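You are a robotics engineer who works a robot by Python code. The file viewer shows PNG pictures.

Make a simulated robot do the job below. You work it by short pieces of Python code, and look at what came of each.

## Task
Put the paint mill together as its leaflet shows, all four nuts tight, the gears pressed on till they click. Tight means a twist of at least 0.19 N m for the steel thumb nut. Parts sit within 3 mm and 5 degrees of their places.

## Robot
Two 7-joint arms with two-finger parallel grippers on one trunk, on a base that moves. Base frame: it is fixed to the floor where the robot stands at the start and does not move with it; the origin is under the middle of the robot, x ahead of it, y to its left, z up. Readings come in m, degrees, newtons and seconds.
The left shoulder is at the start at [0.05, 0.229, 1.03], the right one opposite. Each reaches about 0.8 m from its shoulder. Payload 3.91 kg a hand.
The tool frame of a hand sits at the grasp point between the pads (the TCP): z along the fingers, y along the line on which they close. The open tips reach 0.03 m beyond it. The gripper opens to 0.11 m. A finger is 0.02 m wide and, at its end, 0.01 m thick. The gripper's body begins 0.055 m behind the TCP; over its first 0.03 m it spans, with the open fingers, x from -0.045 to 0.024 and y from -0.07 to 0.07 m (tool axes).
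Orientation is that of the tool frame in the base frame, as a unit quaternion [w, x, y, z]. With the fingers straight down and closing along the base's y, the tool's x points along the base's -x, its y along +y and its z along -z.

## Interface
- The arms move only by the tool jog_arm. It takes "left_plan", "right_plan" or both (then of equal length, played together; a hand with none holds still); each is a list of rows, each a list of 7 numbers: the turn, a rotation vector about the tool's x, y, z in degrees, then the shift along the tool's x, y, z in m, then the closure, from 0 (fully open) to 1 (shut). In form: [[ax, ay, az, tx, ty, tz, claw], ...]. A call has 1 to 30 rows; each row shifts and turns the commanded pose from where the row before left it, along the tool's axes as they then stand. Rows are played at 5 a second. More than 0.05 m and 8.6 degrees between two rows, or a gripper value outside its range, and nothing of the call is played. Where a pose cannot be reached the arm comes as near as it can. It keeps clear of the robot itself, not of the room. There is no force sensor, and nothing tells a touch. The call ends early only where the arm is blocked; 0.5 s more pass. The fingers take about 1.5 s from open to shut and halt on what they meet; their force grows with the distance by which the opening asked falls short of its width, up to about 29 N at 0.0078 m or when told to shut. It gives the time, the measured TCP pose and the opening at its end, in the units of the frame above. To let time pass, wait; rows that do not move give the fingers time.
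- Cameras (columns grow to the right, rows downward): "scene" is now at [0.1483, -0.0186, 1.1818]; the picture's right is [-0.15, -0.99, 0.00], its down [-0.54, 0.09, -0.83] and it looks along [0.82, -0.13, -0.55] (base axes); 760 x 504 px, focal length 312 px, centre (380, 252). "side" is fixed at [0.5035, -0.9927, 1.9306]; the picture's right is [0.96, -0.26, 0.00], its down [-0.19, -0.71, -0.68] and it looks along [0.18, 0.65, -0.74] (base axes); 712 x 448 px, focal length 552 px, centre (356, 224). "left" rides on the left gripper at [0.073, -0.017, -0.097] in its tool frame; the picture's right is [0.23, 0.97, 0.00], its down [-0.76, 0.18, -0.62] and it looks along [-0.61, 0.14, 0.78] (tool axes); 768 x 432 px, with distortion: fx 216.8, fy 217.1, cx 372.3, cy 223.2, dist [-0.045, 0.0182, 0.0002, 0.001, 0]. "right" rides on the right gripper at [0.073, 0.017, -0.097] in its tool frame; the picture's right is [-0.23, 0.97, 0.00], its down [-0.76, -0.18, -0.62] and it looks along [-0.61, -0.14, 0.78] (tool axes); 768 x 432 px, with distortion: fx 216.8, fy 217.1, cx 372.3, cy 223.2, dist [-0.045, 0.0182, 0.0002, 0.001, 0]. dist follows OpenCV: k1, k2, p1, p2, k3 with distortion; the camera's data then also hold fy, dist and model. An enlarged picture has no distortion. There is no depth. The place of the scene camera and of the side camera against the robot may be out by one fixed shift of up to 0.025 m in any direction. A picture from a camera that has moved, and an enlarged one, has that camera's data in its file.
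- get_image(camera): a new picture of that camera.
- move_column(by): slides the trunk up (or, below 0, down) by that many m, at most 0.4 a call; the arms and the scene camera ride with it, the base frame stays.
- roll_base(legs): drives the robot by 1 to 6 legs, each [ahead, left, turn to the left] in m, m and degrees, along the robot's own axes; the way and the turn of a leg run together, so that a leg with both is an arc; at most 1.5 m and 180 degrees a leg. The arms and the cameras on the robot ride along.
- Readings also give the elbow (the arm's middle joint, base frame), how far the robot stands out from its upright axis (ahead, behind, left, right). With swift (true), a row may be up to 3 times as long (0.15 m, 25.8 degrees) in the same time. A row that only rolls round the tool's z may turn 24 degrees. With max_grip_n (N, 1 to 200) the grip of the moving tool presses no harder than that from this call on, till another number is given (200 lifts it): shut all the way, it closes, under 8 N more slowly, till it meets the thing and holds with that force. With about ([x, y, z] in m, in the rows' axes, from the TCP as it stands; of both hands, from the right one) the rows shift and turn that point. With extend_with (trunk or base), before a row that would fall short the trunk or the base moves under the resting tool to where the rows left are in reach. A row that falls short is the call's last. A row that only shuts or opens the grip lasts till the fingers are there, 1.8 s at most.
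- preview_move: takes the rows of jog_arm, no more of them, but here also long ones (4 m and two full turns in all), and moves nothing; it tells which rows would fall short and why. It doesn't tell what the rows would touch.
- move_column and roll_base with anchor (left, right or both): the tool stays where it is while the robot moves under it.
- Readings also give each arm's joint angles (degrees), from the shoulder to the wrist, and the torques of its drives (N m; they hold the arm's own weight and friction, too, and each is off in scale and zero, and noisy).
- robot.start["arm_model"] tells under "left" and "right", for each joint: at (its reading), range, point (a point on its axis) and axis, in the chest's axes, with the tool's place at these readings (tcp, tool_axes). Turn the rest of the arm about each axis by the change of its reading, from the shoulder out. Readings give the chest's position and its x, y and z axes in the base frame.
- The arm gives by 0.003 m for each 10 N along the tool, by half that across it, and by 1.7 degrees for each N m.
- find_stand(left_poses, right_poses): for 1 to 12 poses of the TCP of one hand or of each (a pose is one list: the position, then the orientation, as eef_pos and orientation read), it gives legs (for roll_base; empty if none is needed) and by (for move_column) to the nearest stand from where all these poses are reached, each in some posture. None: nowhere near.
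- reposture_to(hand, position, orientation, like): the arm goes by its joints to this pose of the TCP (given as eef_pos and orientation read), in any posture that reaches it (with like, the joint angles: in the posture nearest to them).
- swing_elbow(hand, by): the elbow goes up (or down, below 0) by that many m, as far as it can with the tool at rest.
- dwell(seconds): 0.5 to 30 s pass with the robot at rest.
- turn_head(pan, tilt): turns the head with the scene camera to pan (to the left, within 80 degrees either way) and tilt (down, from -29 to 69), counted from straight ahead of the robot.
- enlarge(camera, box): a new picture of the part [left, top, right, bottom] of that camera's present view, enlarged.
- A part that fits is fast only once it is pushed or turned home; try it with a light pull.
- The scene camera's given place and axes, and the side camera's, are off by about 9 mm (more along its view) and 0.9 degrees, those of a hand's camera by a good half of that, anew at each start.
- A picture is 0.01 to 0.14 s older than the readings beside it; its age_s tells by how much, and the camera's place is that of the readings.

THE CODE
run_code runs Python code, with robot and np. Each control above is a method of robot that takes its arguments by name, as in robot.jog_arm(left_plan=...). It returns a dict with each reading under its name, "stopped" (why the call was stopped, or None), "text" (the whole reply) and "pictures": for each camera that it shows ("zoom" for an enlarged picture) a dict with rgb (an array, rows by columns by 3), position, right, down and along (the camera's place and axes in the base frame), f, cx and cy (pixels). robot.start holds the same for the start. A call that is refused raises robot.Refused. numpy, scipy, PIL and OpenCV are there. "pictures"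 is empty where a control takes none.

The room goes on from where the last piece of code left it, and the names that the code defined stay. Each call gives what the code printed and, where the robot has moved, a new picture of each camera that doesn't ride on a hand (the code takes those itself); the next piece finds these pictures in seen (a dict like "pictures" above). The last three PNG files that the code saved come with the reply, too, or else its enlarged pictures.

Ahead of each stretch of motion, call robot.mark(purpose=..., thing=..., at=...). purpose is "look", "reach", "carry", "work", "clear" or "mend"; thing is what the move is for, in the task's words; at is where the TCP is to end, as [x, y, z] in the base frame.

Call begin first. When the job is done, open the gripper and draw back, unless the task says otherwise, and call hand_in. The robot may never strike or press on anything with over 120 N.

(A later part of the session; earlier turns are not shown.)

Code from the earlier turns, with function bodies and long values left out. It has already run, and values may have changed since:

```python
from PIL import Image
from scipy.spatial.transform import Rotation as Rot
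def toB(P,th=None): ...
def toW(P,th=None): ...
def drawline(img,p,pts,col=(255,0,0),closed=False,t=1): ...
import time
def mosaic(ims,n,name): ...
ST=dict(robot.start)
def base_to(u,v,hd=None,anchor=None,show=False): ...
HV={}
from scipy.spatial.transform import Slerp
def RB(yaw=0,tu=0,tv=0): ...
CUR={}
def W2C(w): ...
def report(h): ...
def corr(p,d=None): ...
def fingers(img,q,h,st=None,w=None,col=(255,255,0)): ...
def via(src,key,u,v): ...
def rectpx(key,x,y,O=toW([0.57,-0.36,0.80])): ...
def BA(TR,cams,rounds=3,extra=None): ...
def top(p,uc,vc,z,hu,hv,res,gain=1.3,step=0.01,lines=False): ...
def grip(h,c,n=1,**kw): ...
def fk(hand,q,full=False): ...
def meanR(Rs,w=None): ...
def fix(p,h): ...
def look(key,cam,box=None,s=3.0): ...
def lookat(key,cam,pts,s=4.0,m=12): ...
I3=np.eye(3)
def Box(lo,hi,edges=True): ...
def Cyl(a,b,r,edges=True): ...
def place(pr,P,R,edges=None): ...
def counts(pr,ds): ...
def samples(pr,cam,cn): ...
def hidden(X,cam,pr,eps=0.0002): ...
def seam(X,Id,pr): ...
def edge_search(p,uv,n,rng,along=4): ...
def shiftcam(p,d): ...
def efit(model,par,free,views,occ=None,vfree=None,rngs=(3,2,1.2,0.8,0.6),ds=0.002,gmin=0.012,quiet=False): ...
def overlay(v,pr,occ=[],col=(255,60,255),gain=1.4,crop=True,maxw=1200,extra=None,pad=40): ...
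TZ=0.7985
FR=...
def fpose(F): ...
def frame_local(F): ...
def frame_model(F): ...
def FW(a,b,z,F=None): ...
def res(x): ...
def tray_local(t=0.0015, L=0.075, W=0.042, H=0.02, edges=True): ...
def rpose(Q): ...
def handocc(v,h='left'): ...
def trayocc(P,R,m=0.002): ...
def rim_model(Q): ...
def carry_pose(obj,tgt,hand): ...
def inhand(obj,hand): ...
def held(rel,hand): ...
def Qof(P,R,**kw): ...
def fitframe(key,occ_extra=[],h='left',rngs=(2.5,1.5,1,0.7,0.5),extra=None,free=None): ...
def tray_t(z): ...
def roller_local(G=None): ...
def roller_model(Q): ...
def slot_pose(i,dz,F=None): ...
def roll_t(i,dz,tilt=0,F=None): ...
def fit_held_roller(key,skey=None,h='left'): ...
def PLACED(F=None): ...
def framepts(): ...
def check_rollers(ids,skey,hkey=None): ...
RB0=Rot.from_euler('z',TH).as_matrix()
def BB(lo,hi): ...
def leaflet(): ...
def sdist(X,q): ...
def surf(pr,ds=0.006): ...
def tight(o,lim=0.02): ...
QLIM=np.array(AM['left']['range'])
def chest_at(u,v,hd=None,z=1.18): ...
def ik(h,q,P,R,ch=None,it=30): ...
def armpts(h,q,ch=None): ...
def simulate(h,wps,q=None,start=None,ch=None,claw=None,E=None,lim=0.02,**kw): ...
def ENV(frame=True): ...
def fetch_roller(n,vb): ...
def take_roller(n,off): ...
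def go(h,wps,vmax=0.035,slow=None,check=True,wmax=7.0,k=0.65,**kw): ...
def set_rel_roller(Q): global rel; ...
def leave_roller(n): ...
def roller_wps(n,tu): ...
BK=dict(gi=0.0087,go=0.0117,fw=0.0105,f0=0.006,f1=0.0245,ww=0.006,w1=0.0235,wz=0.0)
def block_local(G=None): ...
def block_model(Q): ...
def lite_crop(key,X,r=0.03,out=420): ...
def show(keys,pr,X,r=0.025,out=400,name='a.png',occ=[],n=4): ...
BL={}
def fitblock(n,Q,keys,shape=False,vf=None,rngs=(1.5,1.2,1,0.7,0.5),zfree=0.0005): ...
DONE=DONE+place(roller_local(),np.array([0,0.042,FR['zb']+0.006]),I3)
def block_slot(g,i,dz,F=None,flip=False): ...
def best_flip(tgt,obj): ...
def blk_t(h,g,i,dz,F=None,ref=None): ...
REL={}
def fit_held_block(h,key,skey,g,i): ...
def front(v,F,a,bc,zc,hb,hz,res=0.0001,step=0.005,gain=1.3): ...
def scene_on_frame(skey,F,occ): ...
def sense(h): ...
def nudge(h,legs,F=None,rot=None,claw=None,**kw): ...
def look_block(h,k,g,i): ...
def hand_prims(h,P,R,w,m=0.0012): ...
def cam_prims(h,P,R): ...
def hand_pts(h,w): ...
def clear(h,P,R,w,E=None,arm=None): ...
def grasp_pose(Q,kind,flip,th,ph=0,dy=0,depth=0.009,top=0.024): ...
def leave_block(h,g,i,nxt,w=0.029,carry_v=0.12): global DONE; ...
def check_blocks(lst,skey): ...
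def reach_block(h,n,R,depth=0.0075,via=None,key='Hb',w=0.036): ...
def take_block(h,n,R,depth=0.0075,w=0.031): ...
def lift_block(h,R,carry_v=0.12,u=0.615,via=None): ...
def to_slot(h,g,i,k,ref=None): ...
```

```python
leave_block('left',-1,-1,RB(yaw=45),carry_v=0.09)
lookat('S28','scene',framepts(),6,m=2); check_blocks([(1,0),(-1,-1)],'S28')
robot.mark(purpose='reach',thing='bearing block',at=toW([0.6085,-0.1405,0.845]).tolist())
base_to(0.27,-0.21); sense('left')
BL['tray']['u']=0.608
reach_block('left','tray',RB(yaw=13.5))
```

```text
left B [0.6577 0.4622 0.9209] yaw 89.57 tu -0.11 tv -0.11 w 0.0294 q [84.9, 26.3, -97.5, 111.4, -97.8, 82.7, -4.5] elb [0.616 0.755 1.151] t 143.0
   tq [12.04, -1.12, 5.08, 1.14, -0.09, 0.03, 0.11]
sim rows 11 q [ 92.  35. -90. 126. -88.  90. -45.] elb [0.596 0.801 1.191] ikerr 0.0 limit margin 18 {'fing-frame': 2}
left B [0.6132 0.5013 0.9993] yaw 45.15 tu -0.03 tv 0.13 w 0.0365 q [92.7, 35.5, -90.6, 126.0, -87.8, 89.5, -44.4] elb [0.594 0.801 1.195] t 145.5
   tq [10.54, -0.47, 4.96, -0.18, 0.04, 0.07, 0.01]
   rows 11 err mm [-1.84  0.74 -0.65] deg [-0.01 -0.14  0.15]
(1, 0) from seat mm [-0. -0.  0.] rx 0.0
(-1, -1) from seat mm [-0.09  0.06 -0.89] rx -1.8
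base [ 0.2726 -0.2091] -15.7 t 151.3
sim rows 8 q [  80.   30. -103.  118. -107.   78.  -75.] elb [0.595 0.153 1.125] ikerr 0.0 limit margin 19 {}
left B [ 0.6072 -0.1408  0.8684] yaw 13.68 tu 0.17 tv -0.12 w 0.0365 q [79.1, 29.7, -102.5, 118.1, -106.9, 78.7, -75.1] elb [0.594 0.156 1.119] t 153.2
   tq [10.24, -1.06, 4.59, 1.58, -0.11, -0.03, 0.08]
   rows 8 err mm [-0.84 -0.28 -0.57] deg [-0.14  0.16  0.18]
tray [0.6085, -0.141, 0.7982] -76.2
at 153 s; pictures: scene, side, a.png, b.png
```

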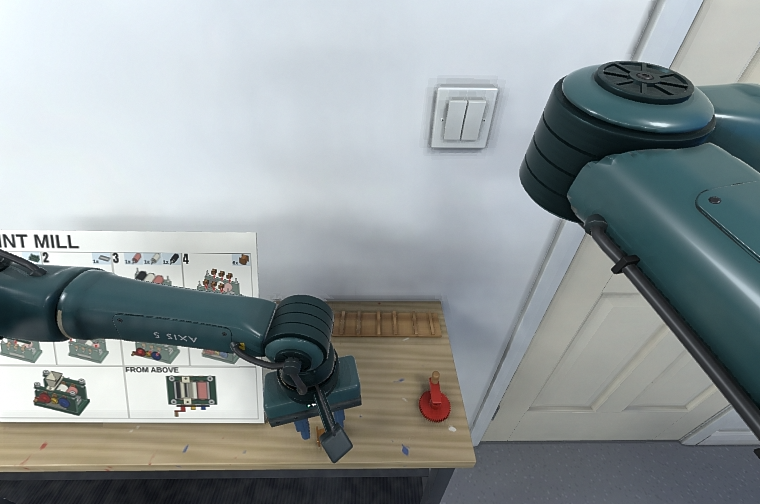

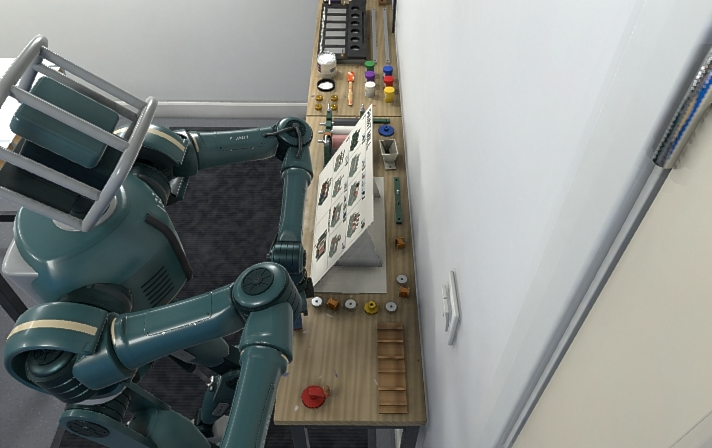

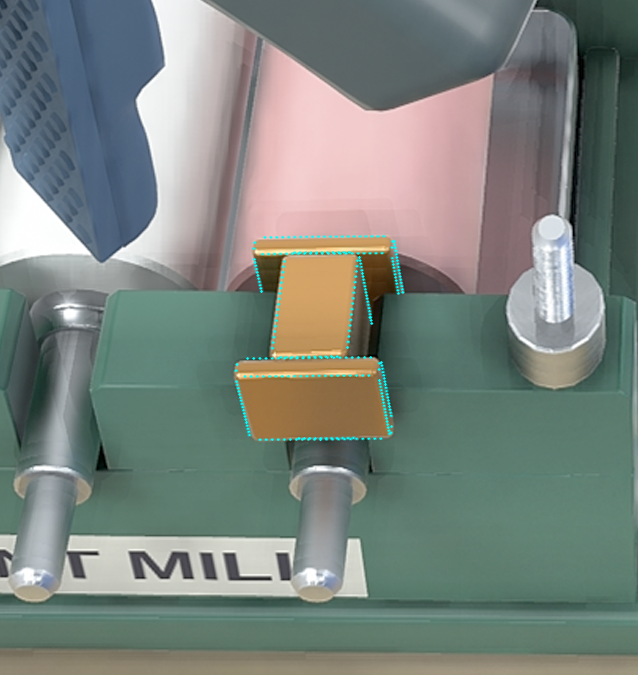

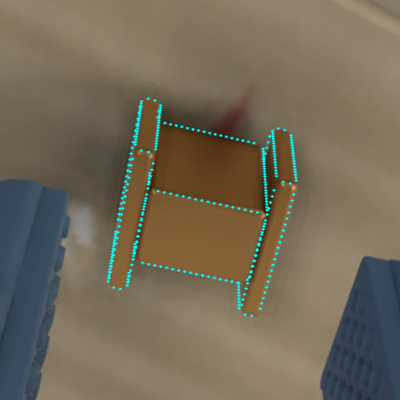

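```python
take_block('left','tray',RB(yaw=90+np.degrees(BL['tray']['yaw'])))
FR.update(u=0.7086,v=0.5036,z=0.7992,yaw=-0.0115)
robot.mark(purpose='carry',thing='bearing block',at=blk_t('left',-1,0,0,ref=RB0)[0].tolist())
lift_block('left',RB(yaw=70),carry_v=0.09)
base_to(0.28,0.42); sense('left')
F,Q=to_slot('left',-1,0,'29')
```

```text
left B [ 0.6073 -0.1408  0.8445] yaw 13.72 tu -0.30 tv 0.38 w 0.0313 q [76.7, 28.7, -104.5, 116.1, -110.5, 77.2, -74.8] elb [0.595 0.148 1.112] t 154.5
   tq [10.82, -0.71, 5.23, 1.38, 0.11, -0.05, -0.05]
   rows 4 err mm [-1.22  0.25 -0.13] deg [ 0.19 -0.45 -0.13]
left B [ 0.608  -0.1406  0.8443] yaw 13.77 tu -0.34 tv 0.35 w 0.0222 q [76.7, 28.7, -104.5, 116.0, -110.4, 77.2, -74.9] elb [0.595 0.148 1.112] t 155.2
   tq [10.66, -0.76, 4.61, 2.26, -0.12, 0.07, 0.03]
rel [ 0.     -0.0008  0.0462]
sim rows 12 q [ 91.  35. -89. 124. -88.  91. -22.] elb [0.586 0.18  1.183] ikerr 0.0 limit margin 20 {}
left B [ 0.6158 -0.1177  1.0014] yaw 70.03 tu 0.12 tv -0.31 w 0.0223 q [91.8, 35.6, -89.0, 123.3, -87.3, 90.8, -22.1] elb [0.587 0.182 1.185] t 158.1
   tq [10.85, -0.49, 5.07, 0.02, -0.02, -0.01, -0.02]
   rows 12 err mm [0.84 1.26 1.39] deg [-0.04  0.33  0.03]
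base [0.2747 0.4217] -15.7 t 164.1
sim rows 7 q [ 85.  31. -95. 114. -97.  85.  -7.] elb [0.604 0.797 1.153] ikerr 0.0 limit margin 22 {'fing-frame': 18}
left B [0.6576 0.5047 0.9358] yaw 89.47 tu -0.36 tv 0.02 w 0.0223 q [85.2, 31.7, -94.2, 114.5, -96.7, 85.9, -7.1] elb [0.602 0.796 1.153] t 166.0
   tq [11.67, -0.49, 5.29, 1.5, -0.1, -0.05, 0.02]
   rows 7 err mm [0.97 0.79 1.22] deg [-0.06  0.    0.13]
u 708.59±0.06  v 503.73±0.05  z 798.98±0.15  yaw -12.83±0.75 | n [670] med mm 0.151
block from seat mm [ 1.23  1.03 17.78] rot deg [-0.28  0.29  0.07]
   in-hand change mm [-0.48 -0.25  0.16]
at 166 s; pictures: scene, side, a.png
```

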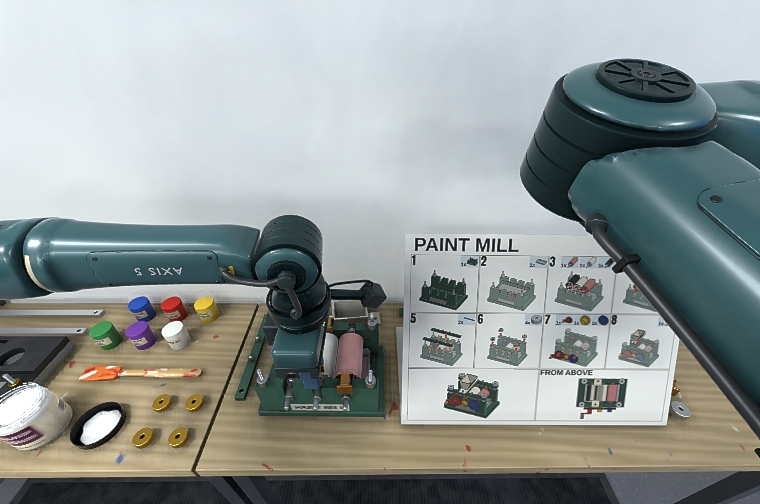

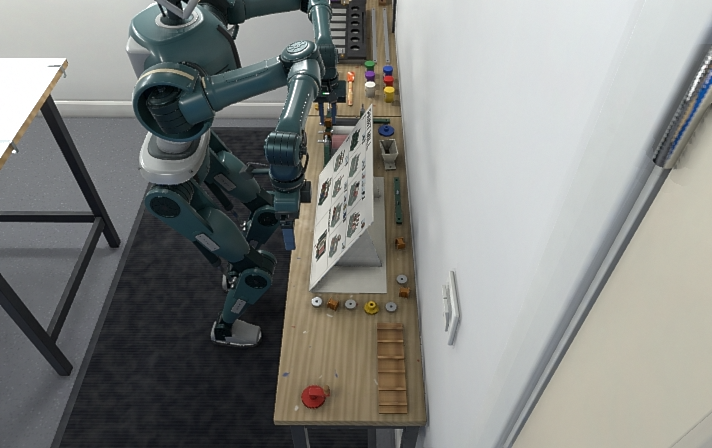

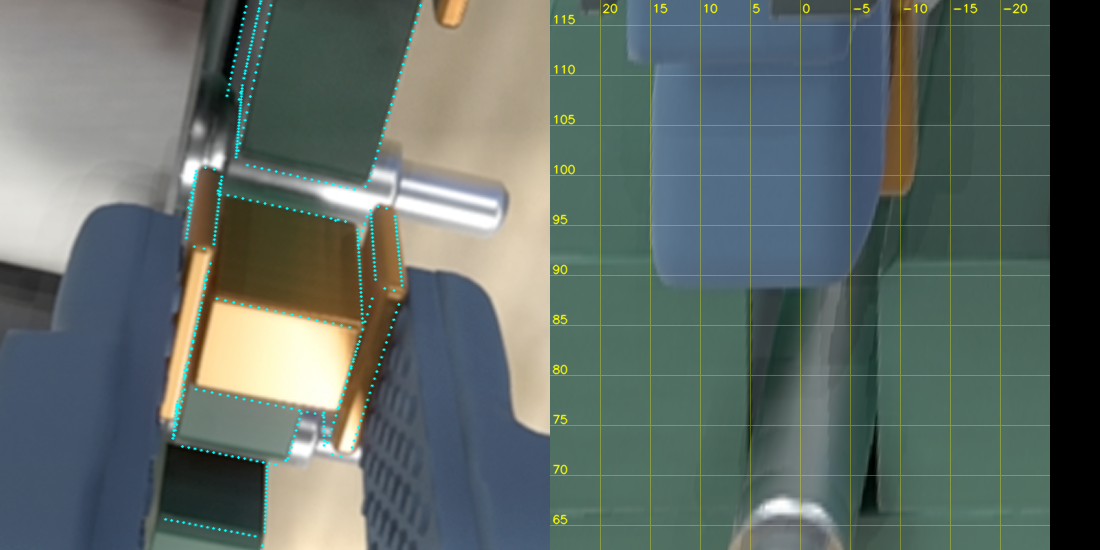

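```python
nudge('left',[((-0.0012,-0.0009,-0.003),2),((0,0,-0.015),5)])
F,Q=look_block('left','30',-1,0)
```

```text
left B [0.6561 0.5051 0.9163] yaw 89.40 tu -0.35 tv -0.05 w 0.0223 q [83.2, 31.5, -95.7, 114.0, -99.1, 84.3, -7.2] elb [0.603 0.801 1.14 ] t 167.8
   tq [11.13, -0.48, 5.49, 1.15, -0.04, 0.09, 0.09]
   asked [ -1.2  -0.9 -18. ] joints say [ -1.83  -0.02 -19.52]
u 707.93±0.07  v 504.05±0.05  z 798.01±0.17  yaw -13.23±0.91 | n [541] med mm 0.177
block from seat mm [ 0.46  0.61 -0.89] rot deg [0.02 0.09 0.32]
   in-hand change mm [-0.04 -0.38  0.33]
at 168 s; pictures: scene, side, a.png
```

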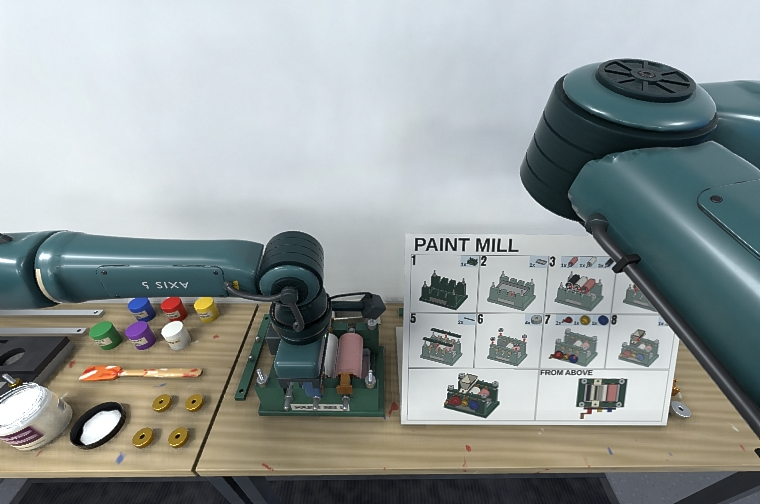

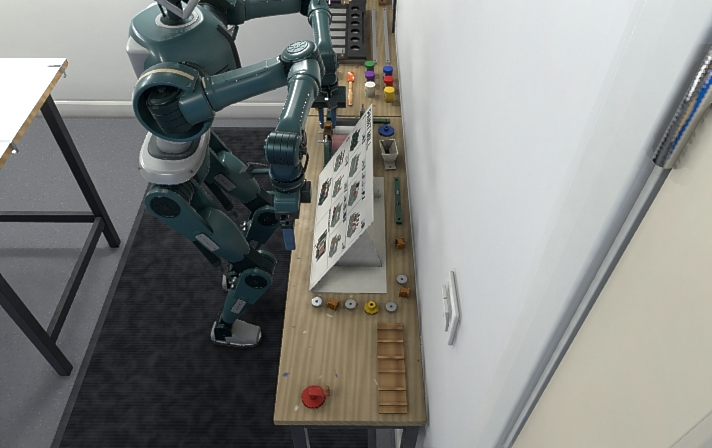

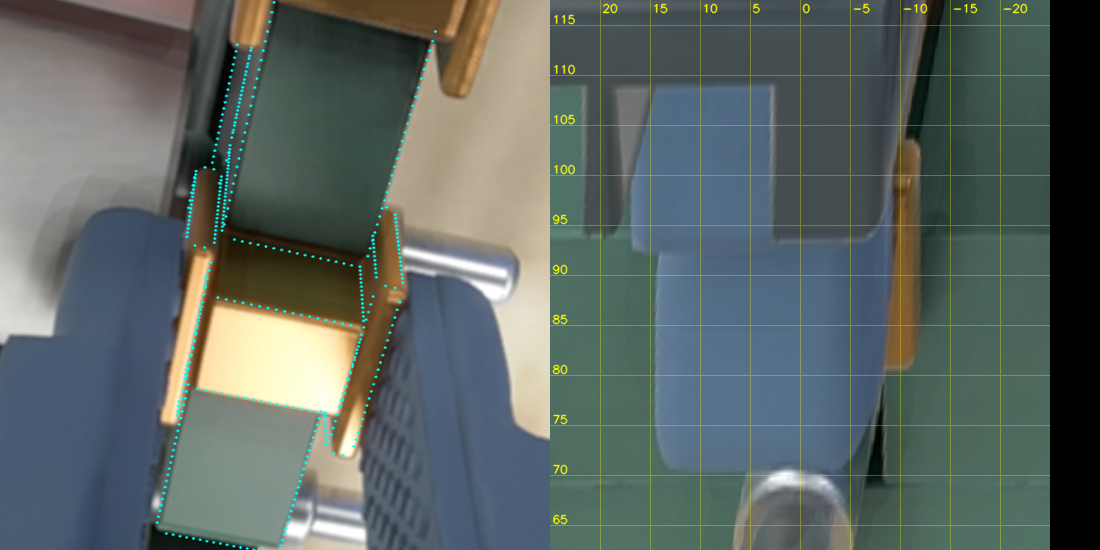

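```python
NUT={1:(0.6515,-0.0778),2:(0.7330,-0.0835),3:(0.8305,-0.0905),4:(0.8605,-0.0072)}
_ENV2=ENV
def ENV(frame=True):
    E=_ENV2(frame)
    if NUT: E['nuts']=[Cyl(toW([u,v,TZ]),toW([u,v,TZ+0.015]),0.013,False) for u,v in NUT.values()]
    return E
q0=[92.7,35.5,-90.6,126.0,-87.8,89.5,-20]
for th in(8,12,16,20):
    P,R=grasp_pose(BL['nuts'],'B',0,th,depth=0.007)
    simulate('left',[(P-0.07*R[:,2],R,W2C(0.032)),(P,R,None)],q=q0,start=(toW([0.615,-0.13,1.0]),RB(yaw=70)),ch=chest_at(0.28,-0.21),claw=W2C(0.032),lim=0.03)
    rel_=inhand(rpose(BL['nuts']),(P,R))
    for g,i in((1,1),(-1,1)):
        Ph,Rh=carry_pose(held(rel_,(P,R)),best_flip(block_slot(g,i,-0.0008),(None,RB0)),(P,R)); print('   slot',g,i,tight(clear('left',Ph,Rh,0.029),0.015))
```

```text
sim rows 7 q [  80.   31. -105.  106. -110.   79.  -39.] elb [0.6   0.163 1.126] ikerr 0.0 limit margin 22 {'fing-nuts': 1, 'body-leaflet': 8, 'fing-table': 16, 'fing-leaflet': 23}
   slot 1 1 {'fing-frame': 1}
   slot -1 1 {'fing-frame': 1}
sim rows 7 q [  81.   29. -107.  106. -112.   82.  -35.] elb [0.607 0.151 1.129] ikerr 0.0 limit margin 22 {'fing-nuts': 1, 'fing-table': 15, 'body-leaflet': 15, 'fing-leaflet': 25}
   slot 1 1 {'fing-frame': 1}
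   slot -1 1 {'fing-frame': 1}
sim rows 7 q [  82.   26. -109.  106. -113.   84.  -32.] elb [0.613 0.138 1.132] ikerr 0.0 limit margin 22 {'fing-nuts': 1, 'fing-table': 14, 'body-leaflet': 23, 'fing-leaflet': 26}
   slot 1 1 {'fing-frame': 1}
   slot -1 1 {'fing-frame': 1}
sim rows 7 q [  83.   23. -111.  106. -114.   86.  -29.] elb [0.619 0.124 1.135] ikerr 0.0 limit margin 22 {'fing-nuts': 1, 'fing-table': 14, 'fing-leaflet': 27}
   slot 1 1 {'fing-frame': 0}
   slot -1 1 {'fing-frame': 0}
at 168 s; pictures: none, as the robot has not moved
```

```python
leave_block('left',-1,0,RB(yaw=72),carry_v=0.08)
lookat('S31','scene',framepts(),6,m=2); check_blocks([(-1,0),(-1,-1)],'S31')
Pg,Rg=grasp_pose(BL['nuts'],'B',0,12,depth=0.0065)
robot.mark(purpose='reach',thing='bearing block',at=Pg.tolist())
base_to(0.28,-0.21); sense('left')
def reach_block(h,n,R,depth=0.0075,via=None,key='Hb',w=0.036,up=None,d=0.024):
    Q=BL[n]; tip=toW([Q['u'],Q['v'],Q['z']+0.024-depth]); P=tip-0.03*R[:,2]; up=-R[:,2] if up is None else np.array(up)
    wps=(via or [])+[(P+0.07*up,R,W2C(w)),(P+d*up,R,None,0.02)]; simulate(h,wps); go(h,wps)
    lookat(key,h,[rpose(Q)[0]+np.array(d) for d in[(.03,.03,0),(-.03,-.03,0),(.03,-.03,.03),(-.03,.03,.03)]],6,m=4)
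    V=fitblock(n,Q,[key],rngs=(3,2,1.2,0.8,0.5),zfree=0.001)
    show(V,block_model(BL[n]),rpose(BL[n])[0]+[0,0,0.012],r=0.03,out=400,name='b.png')
reach_block('left','nuts',Rg,0.0065,w=0.033)
```

```text
left B [0.6563 0.505  0.9165] yaw 89.45 tu -0.32 tv -0.02 w 0.0292 q [83.2, 31.5, -95.6, 114.0, -99.1, 84.3, -7.2] elb [0.603 0.801 1.14 ] t 168.4
   tq [11.1, -0.93, 5.49, 1.38, 0.01, 0.07, 0.04]
sim rows 7 q [ 91.  32. -88. 124. -88.  91. -17.] elb [0.602 0.802 1.183] ikerr 0.0 limit margin 20 {'fing-frame': 3}
left B [0.6144 0.5017 1.0016] yaw 71.85 tu -0.14 tv 0.26 w 0.0363 q [92.0, 32.4, -88.9, 123.8, -87.6, 91.0, -16.5] elb [0.604 0.801 1.186] t 170.2
   tq [10.24, -0.98, 5.04, -0.09, -0.04, 0.02, -0.03]
   rows 7 err mm [-0.56 -0.16  1.63] deg [ 0.07 -0.29 -0.15]
(-1, 0) from seat mm [-0.05 -0.27 -1.26] rx 1.3
(-1, -1) from seat mm [-0.1   0.01 -1.04] rx -1.9
base [ 0.2772 -0.2064] -16.3 t 176.2
sim rows 7 q [  82.   30. -104.  109. -109.   85.  -34.] elb [0.612 0.154 1.135] ikerr 0.0 limit margin 23 {}
left B [ 0.6871 -0.0946  0.8694] yaw 61.67 tu -10.86 tv 5.72 w 0.0331 q [82.1, 29.7, -103.7, 108.9, -109.5, 85.8, -34.2] elb [0.611 0.153 1.131] t 177.8
   tq [11.31, -0.66, 5.01, 1.05, -0.2, 0.13, 0.07]
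   rows 7 err mm [0.41 0.86 0.54] deg [ 0.23 -0.13  0.22]
nuts [0.6909, -0.0847, 0.7985] -24.9
at 178 s; pictures: scene, side, a.png, b.png
```

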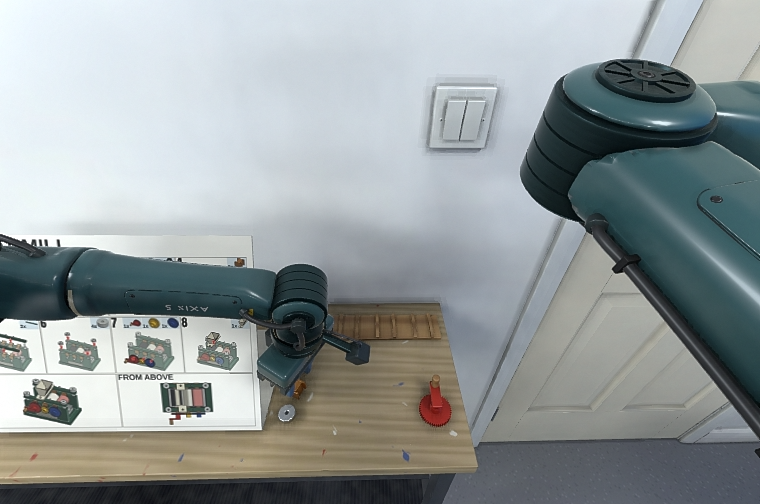

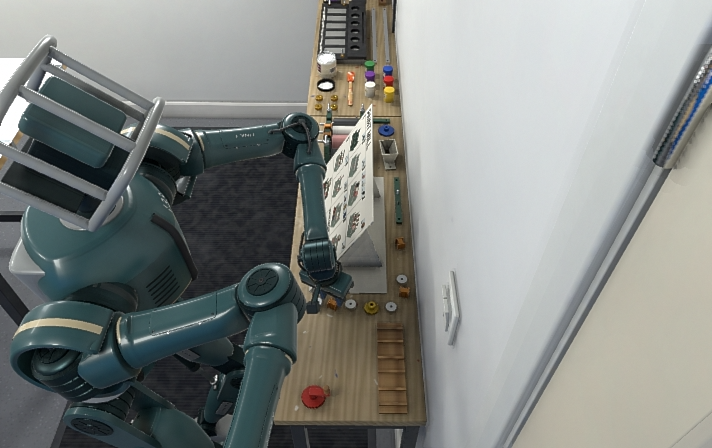

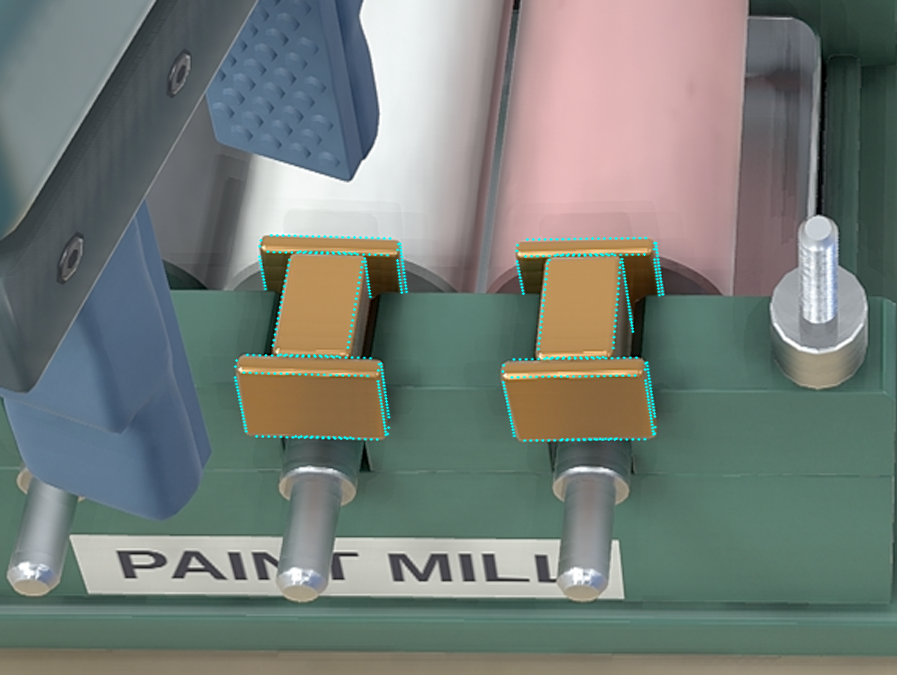

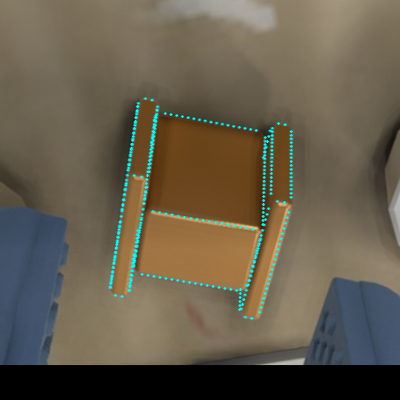

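```python
Pg,Rg=grasp_pose(BL['nuts'],'B',0,12,depth=0.0065)
take_block('left','nuts',Rg,0.0065,w=0.030)
robot.mark(purpose='carry',thing='bearing block',at=blk_t('left',1,1,0,ref=RB0)[0].tolist())
P,R=CUR['left']
lift_block('left',RB(yaw=80,tu=-11),carry_v=0.08,via=[(P-0.05*R[:,2],R,None,0.025)])
base_to(0.28,0.48); sense('left')
F,Q=to_slot('left',1,1,'32')
```

```text
left B [ 0.6876 -0.0899  0.845 ] yaw 64.33 tu -10.62 tv 5.17 w 0.0312 q [79.5, 30.0, -104.9, 107.0, -111.9, 83.5, -32.6] elb [0.61  0.153 1.119] t 179.2
   tq [11.98, -0.48, 5.04, 1.28, -0.13, 0.27, 0.04]
   rows 4 err mm [-0.71  0.47 -0.35] deg [-0.22  0.06 -0.31]
left B [ 0.6875 -0.09    0.8449] yaw 64.33 tu -10.62 tv 5.15 w 0.0223 q [79.5, 30.0, -104.9, 107.0, -111.9, 83.5, -32.6] elb [0.61  0.153 1.119] t 180.2
   tq [11.89, -0.78, 4.83, 1.28, -0.09, 0.17, 0.01]
rel [ 0.0034 -0.0008  0.0468]
sim rows 7 q [ 92.  27. -90. 121. -87. 101.  -5.] elb [0.621 0.138 1.188] ikerr 0.0 limit margin 14 {'fing-nuts': 13}
left B [ 0.615  -0.127   1.0036] yaw 80.33 tu -11.01 tv -0.01 w 0.0223 q [93.8, 26.5, -90.6, 120.5, -85.6, 100.1, -4.8] elb [0.623 0.142 1.192] t 182.1
   tq [11.16, -0.31, 4.74, 0.41, -0.09, 0.16, 0.14]
   rows 7 err mm [ 0.02 -0.46  3.65] deg [-0.01 -0.05  0.32]
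base [0.2808 0.4812] -15.0 t 188.4
sim rows 9 q [ 88.  14. -96.  83. -96.  94. -22.] elb [0.632 0.769 1.159] ikerr 0.0 limit margin 15 {'fing-frame': 18}
left B [0.7615 0.5398 0.9372] yaw 89.39 tu -11.47 tv 0.37 w 0.0223 q [86.8, 14.6, -96.3, 83.1, -96.8, 93.1, -22.1] elb [0.632 0.771 1.162] t 190.5
   tq [13.97, -0.66, 5.41, 0.68, -0.07, 0.18, -0.02]
   rows 9 err mm [0.52 1.03 2.31] deg [-0.37 -0.16  0.06]
u 708.45±0.06  v 503.49±0.08  z 799.68±0.13  yaw -11.41±0.80 | n [615] med mm 0.149
block from seat mm [ 0.72  0.46 18.  ] rot deg [-0.17  0.25 -0.14]
   in-hand change mm [0.47 0.14 0.2 ]
at 191 s; pictures: scene, side, a.png
```

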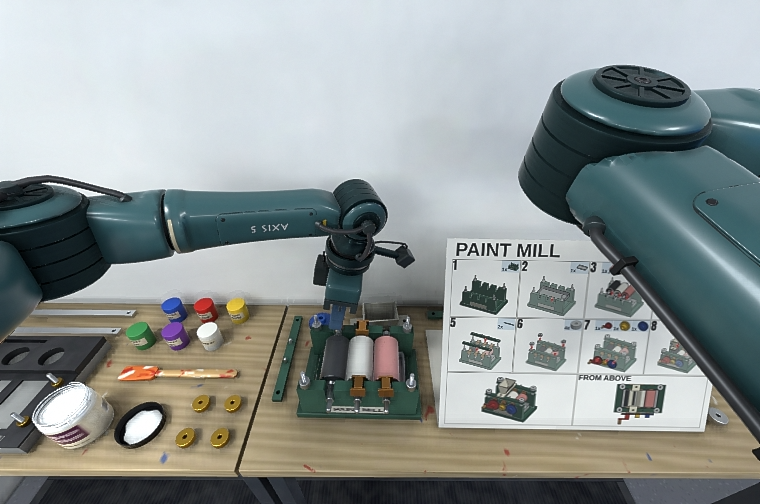

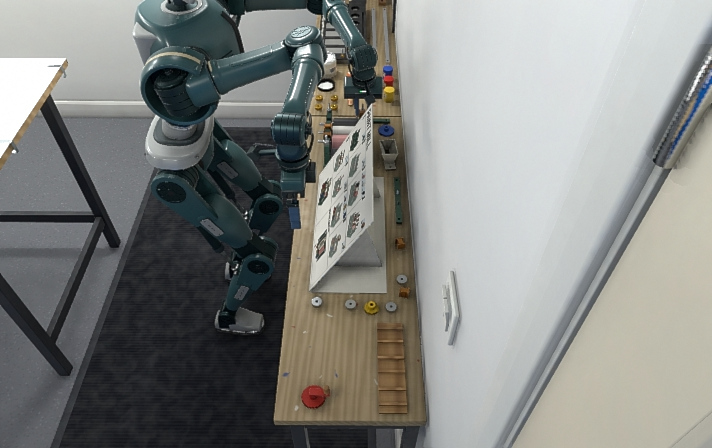

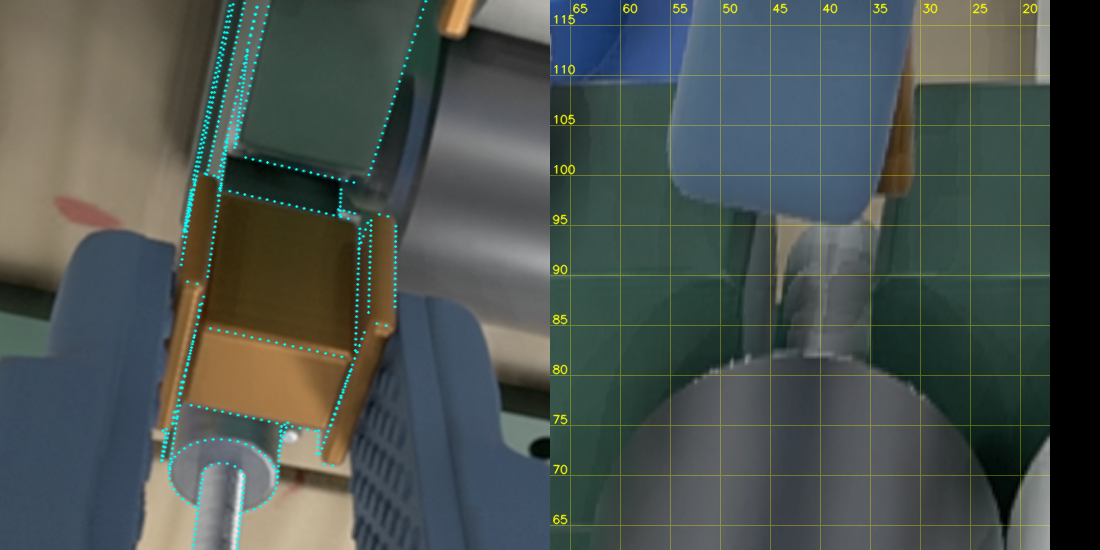

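```python
nudge('left',[((-0.0002,-0.0002,-0.003),1),((0,0,-0.0147),5)])
F,Q=look_block('left','33',1,1)
```

```text
left B [0.7611 0.5395 0.9209] yaw 89.38 tu -11.72 tv 0.23 w 0.0223 q [85.3, 14.1, -97.3, 82.1, -98.0, 91.8, -22.2] elb [0.632 0.767 1.155] t 192.2
   tq [14.14, -2.26, 5.46, 0.69, 0.15, -0.35, 0.07]
   asked [ -0.2  -0.2 -17.7] joints say [  0.26  -0.08 -16.63]
u 708.33±0.06  v 503.61±0.10  z 800.16±0.12  yaw -10.58±0.81 | n [595] med mm 0.169
block from seat mm [0.34 0.26 1.2 ] rot deg [0.09 0.06 0.09]
   in-hand change mm [0.49 0.13 0.26]
at 192 s; pictures: scene, side, a.png
```

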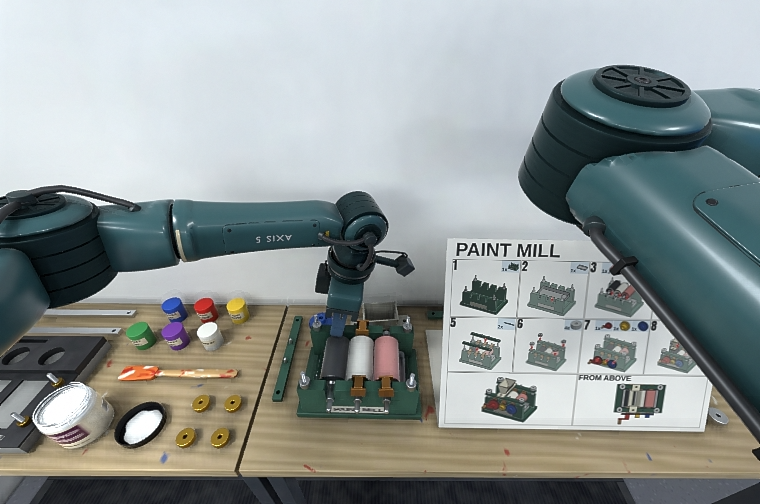

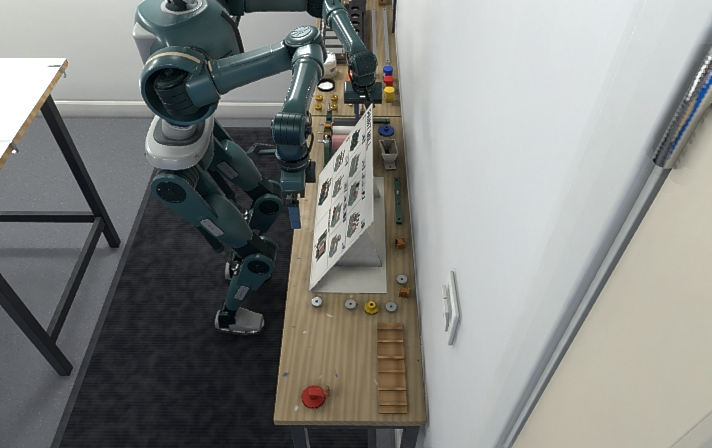

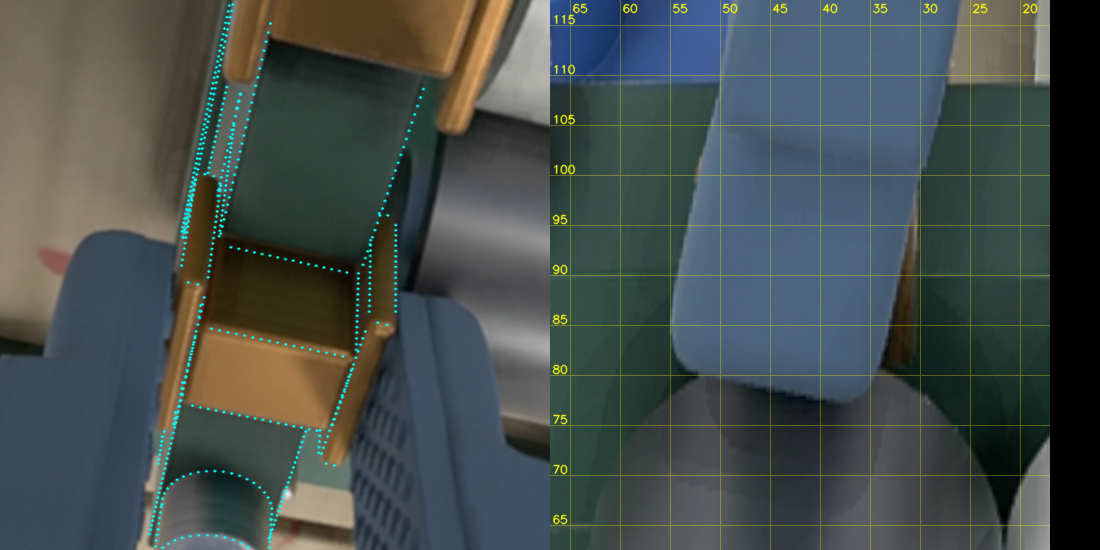

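```python
def sim_quiet(h,poses,q,ch,E,w=0.033):
    worst={}; em=0; mm=999
    for (Pa,Ra),(Pb,Rb) in zip(poses[:-1],poses[1:]):
        n=int(max(np.linalg.norm(Pb-Pa)/0.03,np.degrees(Rot.from_matrix(Ra.T@Rb).magnitude())/10))+1; sl=Slerp([0,1],Rot.from_matrix([Ra,Rb]))
        for s in np.linspace(0,1,n+1)[1:]:
            P=Pa+(Pb-Pa)*s; R=sl(s).as_matrix(); q,e=ik(h,q,P,R,ch); em=max(em,e); mm=min(mm,np.minimum(q-QLIM[:,0],QLIM[:,1]-q).min())
            for k,v in clear(h,P,R,w,E,armpts(h,q,ch)).items(): worst[k]=min(worst.get(k,9),v)
    return q,em,mm,worst
qc=[92.7,35.5,-90.6,126.0,-87.8,89.5,-70]
t0=time.time()
for off in(0.0,0.047,0.09):
    LEAF_OFF=toW([-off,0,0]); E={k:v for k,v in ENV(False).items() if k in('wall','leaflet')}; out=[]
    for th in(8,12):
        P,R=grasp_pose(BL['back2'],'B',1,th,depth=0.007)
        for ub in(0.30,0.36,0.42):
            for dv in(-0.25,-0.12,0.0):
                ch=chest_at(ub,0.11+dv,z=1.28); t,Rt=fk('left',qc); st=(ch[0]+ch[1]@t,ch[1]@Rt)
                q,em,mm,w=sim_quiet('left',[st,(P+toW([-0.02,0,0.30]),R),(P+toW([0,0,0.2]),R)],qc,ch,E)
                q,em2,mm2,w=sim_quiet('left',[(P+toW([0,0,0.2]),R),(P,R)],q,ch,E)
                out.append((round(min(w.values())*1000),th,ub,dv,round(em2*1000),round(min(mm,mm2)),tight(w,0.02),q.round(0).tolist()))
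    out=[o for o in out if o[4]<1]; out.sort(key=lambda o:-o[0]); print(off); [print('  ',o) for o in out[:3]]
LEAF_OFF=np.zeros(3); print(time.time()-t0)
```

```text
0.0
   (-11, 8, 0.42, 0.0, 0, 22, {'fore-leaflet': -11, 'cam-leaflet': -3, 'wrist-leaflet': 4, 'body-wall': 5, 'body-leaflet': 16}, [69.0, 8.0, -110.0, 78.0, -116.0, 66.0, -83.0])
   (-17, 8, 0.42, -0.12, 0, 21, {'fore-leaflet': -17, 'cam-leaflet': -3, 'wrist-leaflet': 4, 'body-wall': 5, 'body-leaflet': 16}, [68.0, 28.0, -107.0, 92.0, -121.0, 64.0, -90.0])
   (-20, 12, 0.42, 0.0, 0, 22, {'fore-leaflet': -20, 'wrist-leaflet': -10, 'cam-leaflet': -3, 'body-leaflet': 4, 'body-wall': 12}, [70.0, 7.0, -112.0, 81.0, -121.0, 66.0, -78.0])
0.047
   (9, 12, 0.42, -0.12, 0, 20, {'cam-leaflet': 9, 'fore-leaflet': 10, 'body-wall': 12}, [68.0, 28.0, -109.0, 94.0, -127.0, 64.0, -85.0])
   (9, 12, 0.42, 0.0, 0, 22, {'cam-leaflet': 9, 'body-wall': 12}, [70.0, 7.0, -112.0, 81.0, -121.0, 66.0, -78.0])
   (5, 8, 0.42, -0.25, 0, 18, {'fore-leaflet': 5, 'body-wall': 5, 'cam-leaflet': 17}, [67.0, 48.0, -105.0, 96.0, -120.0, 58.0, -105.0])
0.09
   (12, 12, 0.36, -0.25, 0, 19, {'body-wall': 12, 'fore-leaflet': 12}, [67.0, 42.0, -103.0, 85.0, -119.0, 56.0, -109.0])
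   (12, 12, 0.36, -0.12, 0, 21, {'body-wall': 12}, [69.0, 24.0, -106.0, 80.0, -120.0, 62.0, -96.0])
   (12, 12, 0.36, 0.0, 0, 23, {'body-wall': 12}, [69.0, 4.0, -108.0, 65.0, -115.0, 63.0, -91.0])
5.258772611618042
at 192 s; pictures: none, as the robot has not moved
```

```python
LN=toW(np.array([1,-0.0067,-0.5676])); LN/=np.linalg.norm(LN); LT=toW(np.array([0.5676,0,1])); LT/=np.linalg.norm(LT); LV=np.cross(LT,LN)
def leaf_pt(v,z,d=0.002): return toW([0.6282+0.5676*(z-0.8)+0.0067*v,v,z])+d*LN+LEAF_OFF
def pinch_pose(al,z=0.972,depth=0.04):
    a=np.radians(al); zt=-np.cos(a)*LV-np.sin(a)*LT; xt=np.cos(a)*LT-np.sin(a)*LV; R=np.stack([xt,np.cross(zt,xt),zt],1)
    return leaf_pt(0.378,z)+(depth-0.03)*zt,R
print(toB(LV))
P,R=CUR['left']
for al in(15,25,35):
    Pp,Rp=pinch_pose(al)
    mid=Slerp([0,1],Rot.from_matrix([R,Rp]))(0.5).as_matrix()
    wps=[(P+[0,0,0.03],R,W2C(0.029)),(toW([0.73,0.53,1.02]),mid,W2C(0.04)),(Pp-0.06*Rp[:,2],Rp,None)]
    print(al,np.degrees(Rot.from_matrix(R.T@Rp).magnitude()))
    q=simulate('left',wps,claw=W2C(0.029)); E={k:v for k,v in ENV().items() if k!='leaflet'}
    simulate('left',[(Pp,Rp,None),(Pp+toW([-0.09,0,0]),Rp,None)],q=q,start=wps[-1][:2],claw=W2C(0.03),E=E,lim=0.04)
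```

```text
[ 0.0051  1.     -0.0029]
15 90.92304988350772
sim rows 15 q [ 51.  25. -62.  86. -56.  51. -42.] elb [0.556 0.828 1.009] ikerr 0.0 limit margin 21 {}
sim rows 6 q [ 49.  26. -73. 103. -69.  33. -29.] elb [0.547 0.828 0.997] ikerr 0.0 limit margin 41 {'body-frame': 18, 'fing-frame': 38}
25 81.65303698297718
sim rows 14 q [ 59.  23. -66.  83. -60.  58. -36.] elb [0.58  0.818 1.037] ikerr 0.0 limit margin 21 {}
sim rows 6 q [ 55.  24. -75. 102. -73.  41. -21.] elb [0.568 0.82  1.02 ] ikerr 0.0 limit margin 39 {'body-frame': 26}
35 72.54000089961752
sim rows 13 q [ 65.  20. -69.  78. -62.  66. -32.] elb [0.601 0.799 1.064] ikerr 0.0 limit margin 21 {'fing-leaflet': 19}
sim rows 6 q [ 61.  21. -77.  99. -74.  50. -16.] elb [0.587 0.806 1.041] ikerr 0.0 limit margin 37 {'body-frame': 34}
at 192 s; pictures: none, as the robot has not moved
```

```python
robot.mark(purpose='clear',thing='bearing block',at=(CUR['left'][0]+[0,0,0.03]).tolist())
DONE=DONE+place(block_local(),np.array([FR['sa'],FR['p'],FR['zb']+0.011]),I3)
grip('left',W2C(0.029))
P,R=CUR['left']; Pp,Rp=pinch_pose(30); mid=Slerp([0,1],Rot.from_matrix([R,Rp]))(0.45).as_matrix()
robot.mark(purpose='reach',thing='leaflet',at=Pp.tolist())
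wps=[(P+[0,0,0.03],R,None,0.015),(toW([0.74,0.51,1.005]),mid,W2C(0.035)),(Pp-0.06*Rp[:,2],Rp,None),(Pp,Rp,W2C(0.026),0.02)]
simulate('left',wps); go('left',wps)
look('L34','left',[150,20,600,280],2.5); v=corr(HV['L34']); img=v['rgb'].copy()
drawline(img,v,[leaf_pt(0.378,z,0) for z in np.linspace(0.85,1.06,20)],(255,0,0)); drawline(img,v,[leaf_pt(0.378,z,0.004) for z in np.linspace(0.85,1.06,20)],(0,255,0))
Image.fromarray(img).save('b.png')
lookat('S34','scene',framepts(),6,m=2); check_blocks([(1,1),(1,0)],'S34')
```

```text
left B [0.7608 0.5387 0.9196] yaw 89.26 tu -11.62 tv 0.26 w 0.0292 q [85.2, 14.0, -97.4, 82.1, -98.1, 91.6, -22.2] elb [0.632 0.768 1.157] t 192.8
   tq [13.92, -1.26, 5.02, 0.34, -0.19, 0.22, 0.03]
sim rows 18 q [ 60.  15. -69.  78. -66.  57. -32.] elb [0.594 0.773 1.036] ikerr 0.0 limit margin 21 {'fing-frame': 3, 'fing-leaflet': 9}
left B [0.7275 0.3705 0.967 ] yaw 89.36 tu 59.93 tv -30.27 w 0.0259 q [59.3, 14.9, -68.6, 78.1, -66.2, 57.8, -32.2] elb [0.591 0.77  1.031] t 196.9
   tq [13.02, -1.61, 5.13, 3.82, 1.04, -0.41, -0.03]
   rows 18 err mm [-0.12  1.15  0.32] deg [ 0.1   0.11 -0.02]
(1, 1) from seat mm [-0.01 -0.21 -0.54] rx -0.1
(1, 0) from seat mm [-0.06 -0.38 -0.73] rx 0.8
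at 197 s; pictures: scene, side, b.png, a.png
```

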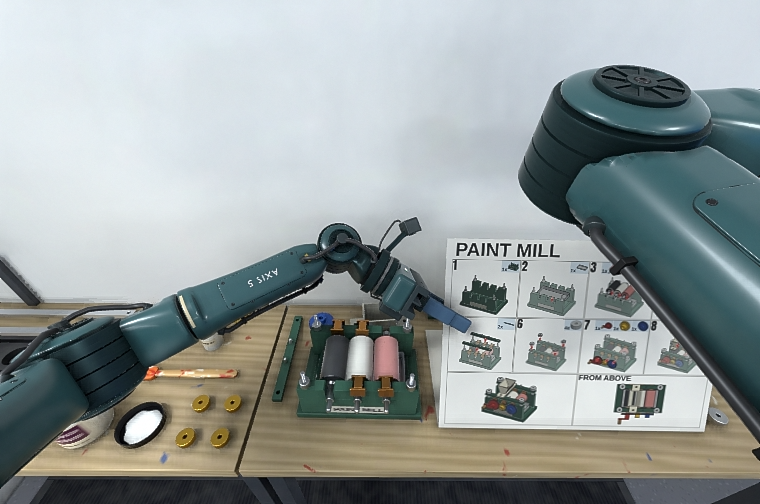

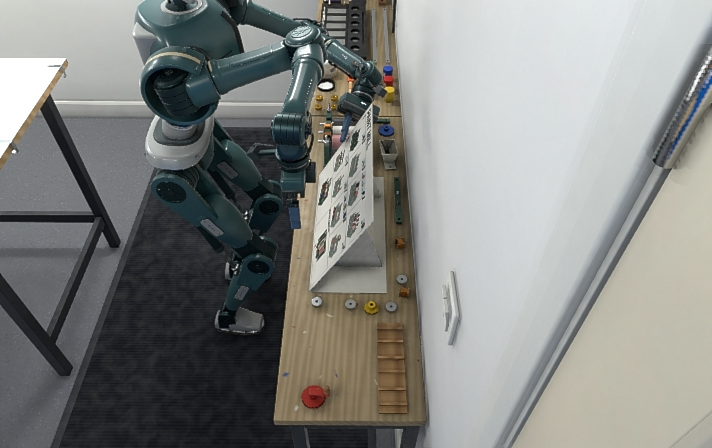

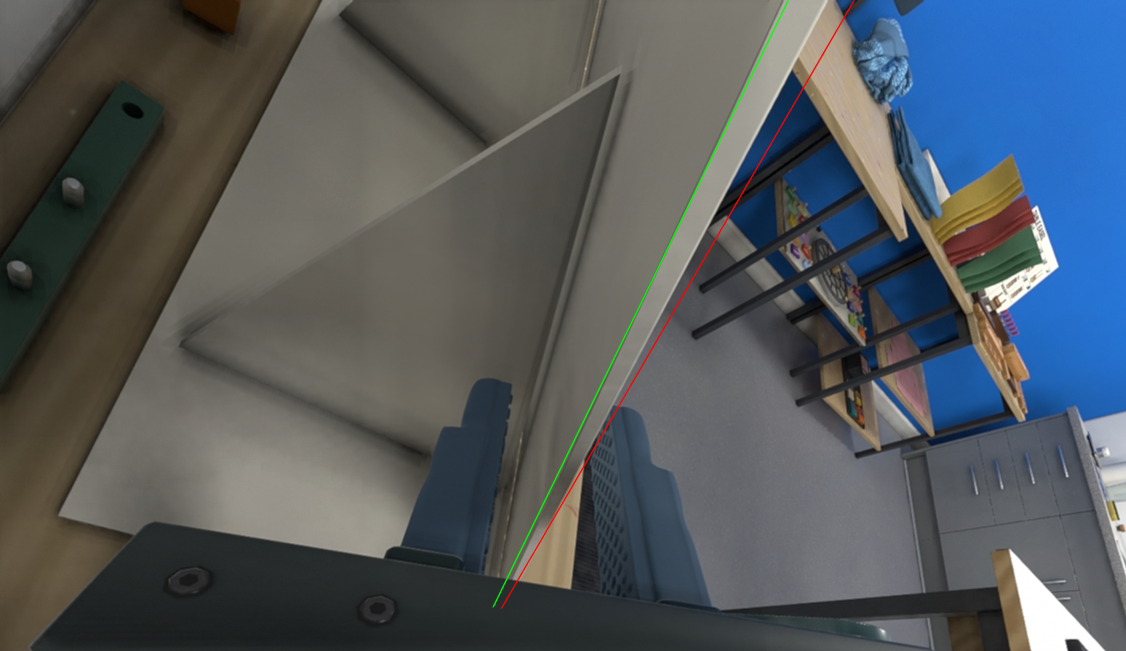

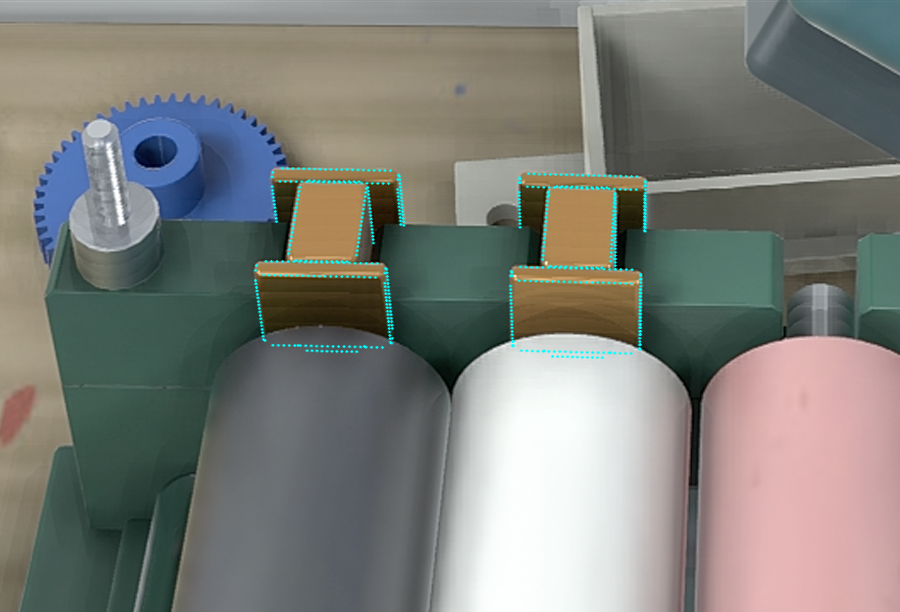

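```python
look('side_a','side',[300,90,420,300],5)
robot.mark(purpose='work',thing='leaflet',at=(Pp+toW([-0.09,0,0])).tolist())
grip('left',1.0,max_grip_n=200)
P,R=CUR['left']; Pgrip=P.copy()
go('left',[(P+toW([-0.006,0,0]),R,None)],vmax=0.002)
look('side_b','side',[300,90,420,300],5)
a=np.array(top('side_a',0.74,0.0,0.802,0.12,0.06,0.0003,step=0.02)); b=np.array(top('side_b',0.74,0.0,0.802,0.12,0.06,0.0003,step=0.02))
mosaic([Image.fromarray(a),Image.fromarray(b),Image.fromarray(np.dstack([a[...,1],b[...,1],b[...,1]]))],3,'a.png')
```

```text
left B [0.7273 0.3707 0.9671] yaw 89.05 tu 59.91 tv -30.77 w 0.0027 q [59.3, 14.9, -68.6, 78.1, -66.0, 57.9, -32.1] elb [0.594 0.77  1.034] t 197.6
   tq [13.26, -2.22, 5.26, 3.36, 0.84, -0.32, -0.04]
left B [0.7228 0.371  0.9681] yaw 89.73 tu 60.21 tv -30.04 w 0.0027 q [59.0, 15.6, -68.8, 79.9, -66.6, 56.8, -31.0] elb [0.595 0.778 1.034] t 199.0
   tq [12.39, -1.91, 4.89, 4.51, 1.0, 0.01, -0.1]
   rows 5 err mm [1.51 0.26 0.94] deg [-0.11 -0.11  0.44]
at 199 s; pictures: scene, side, a.png
```

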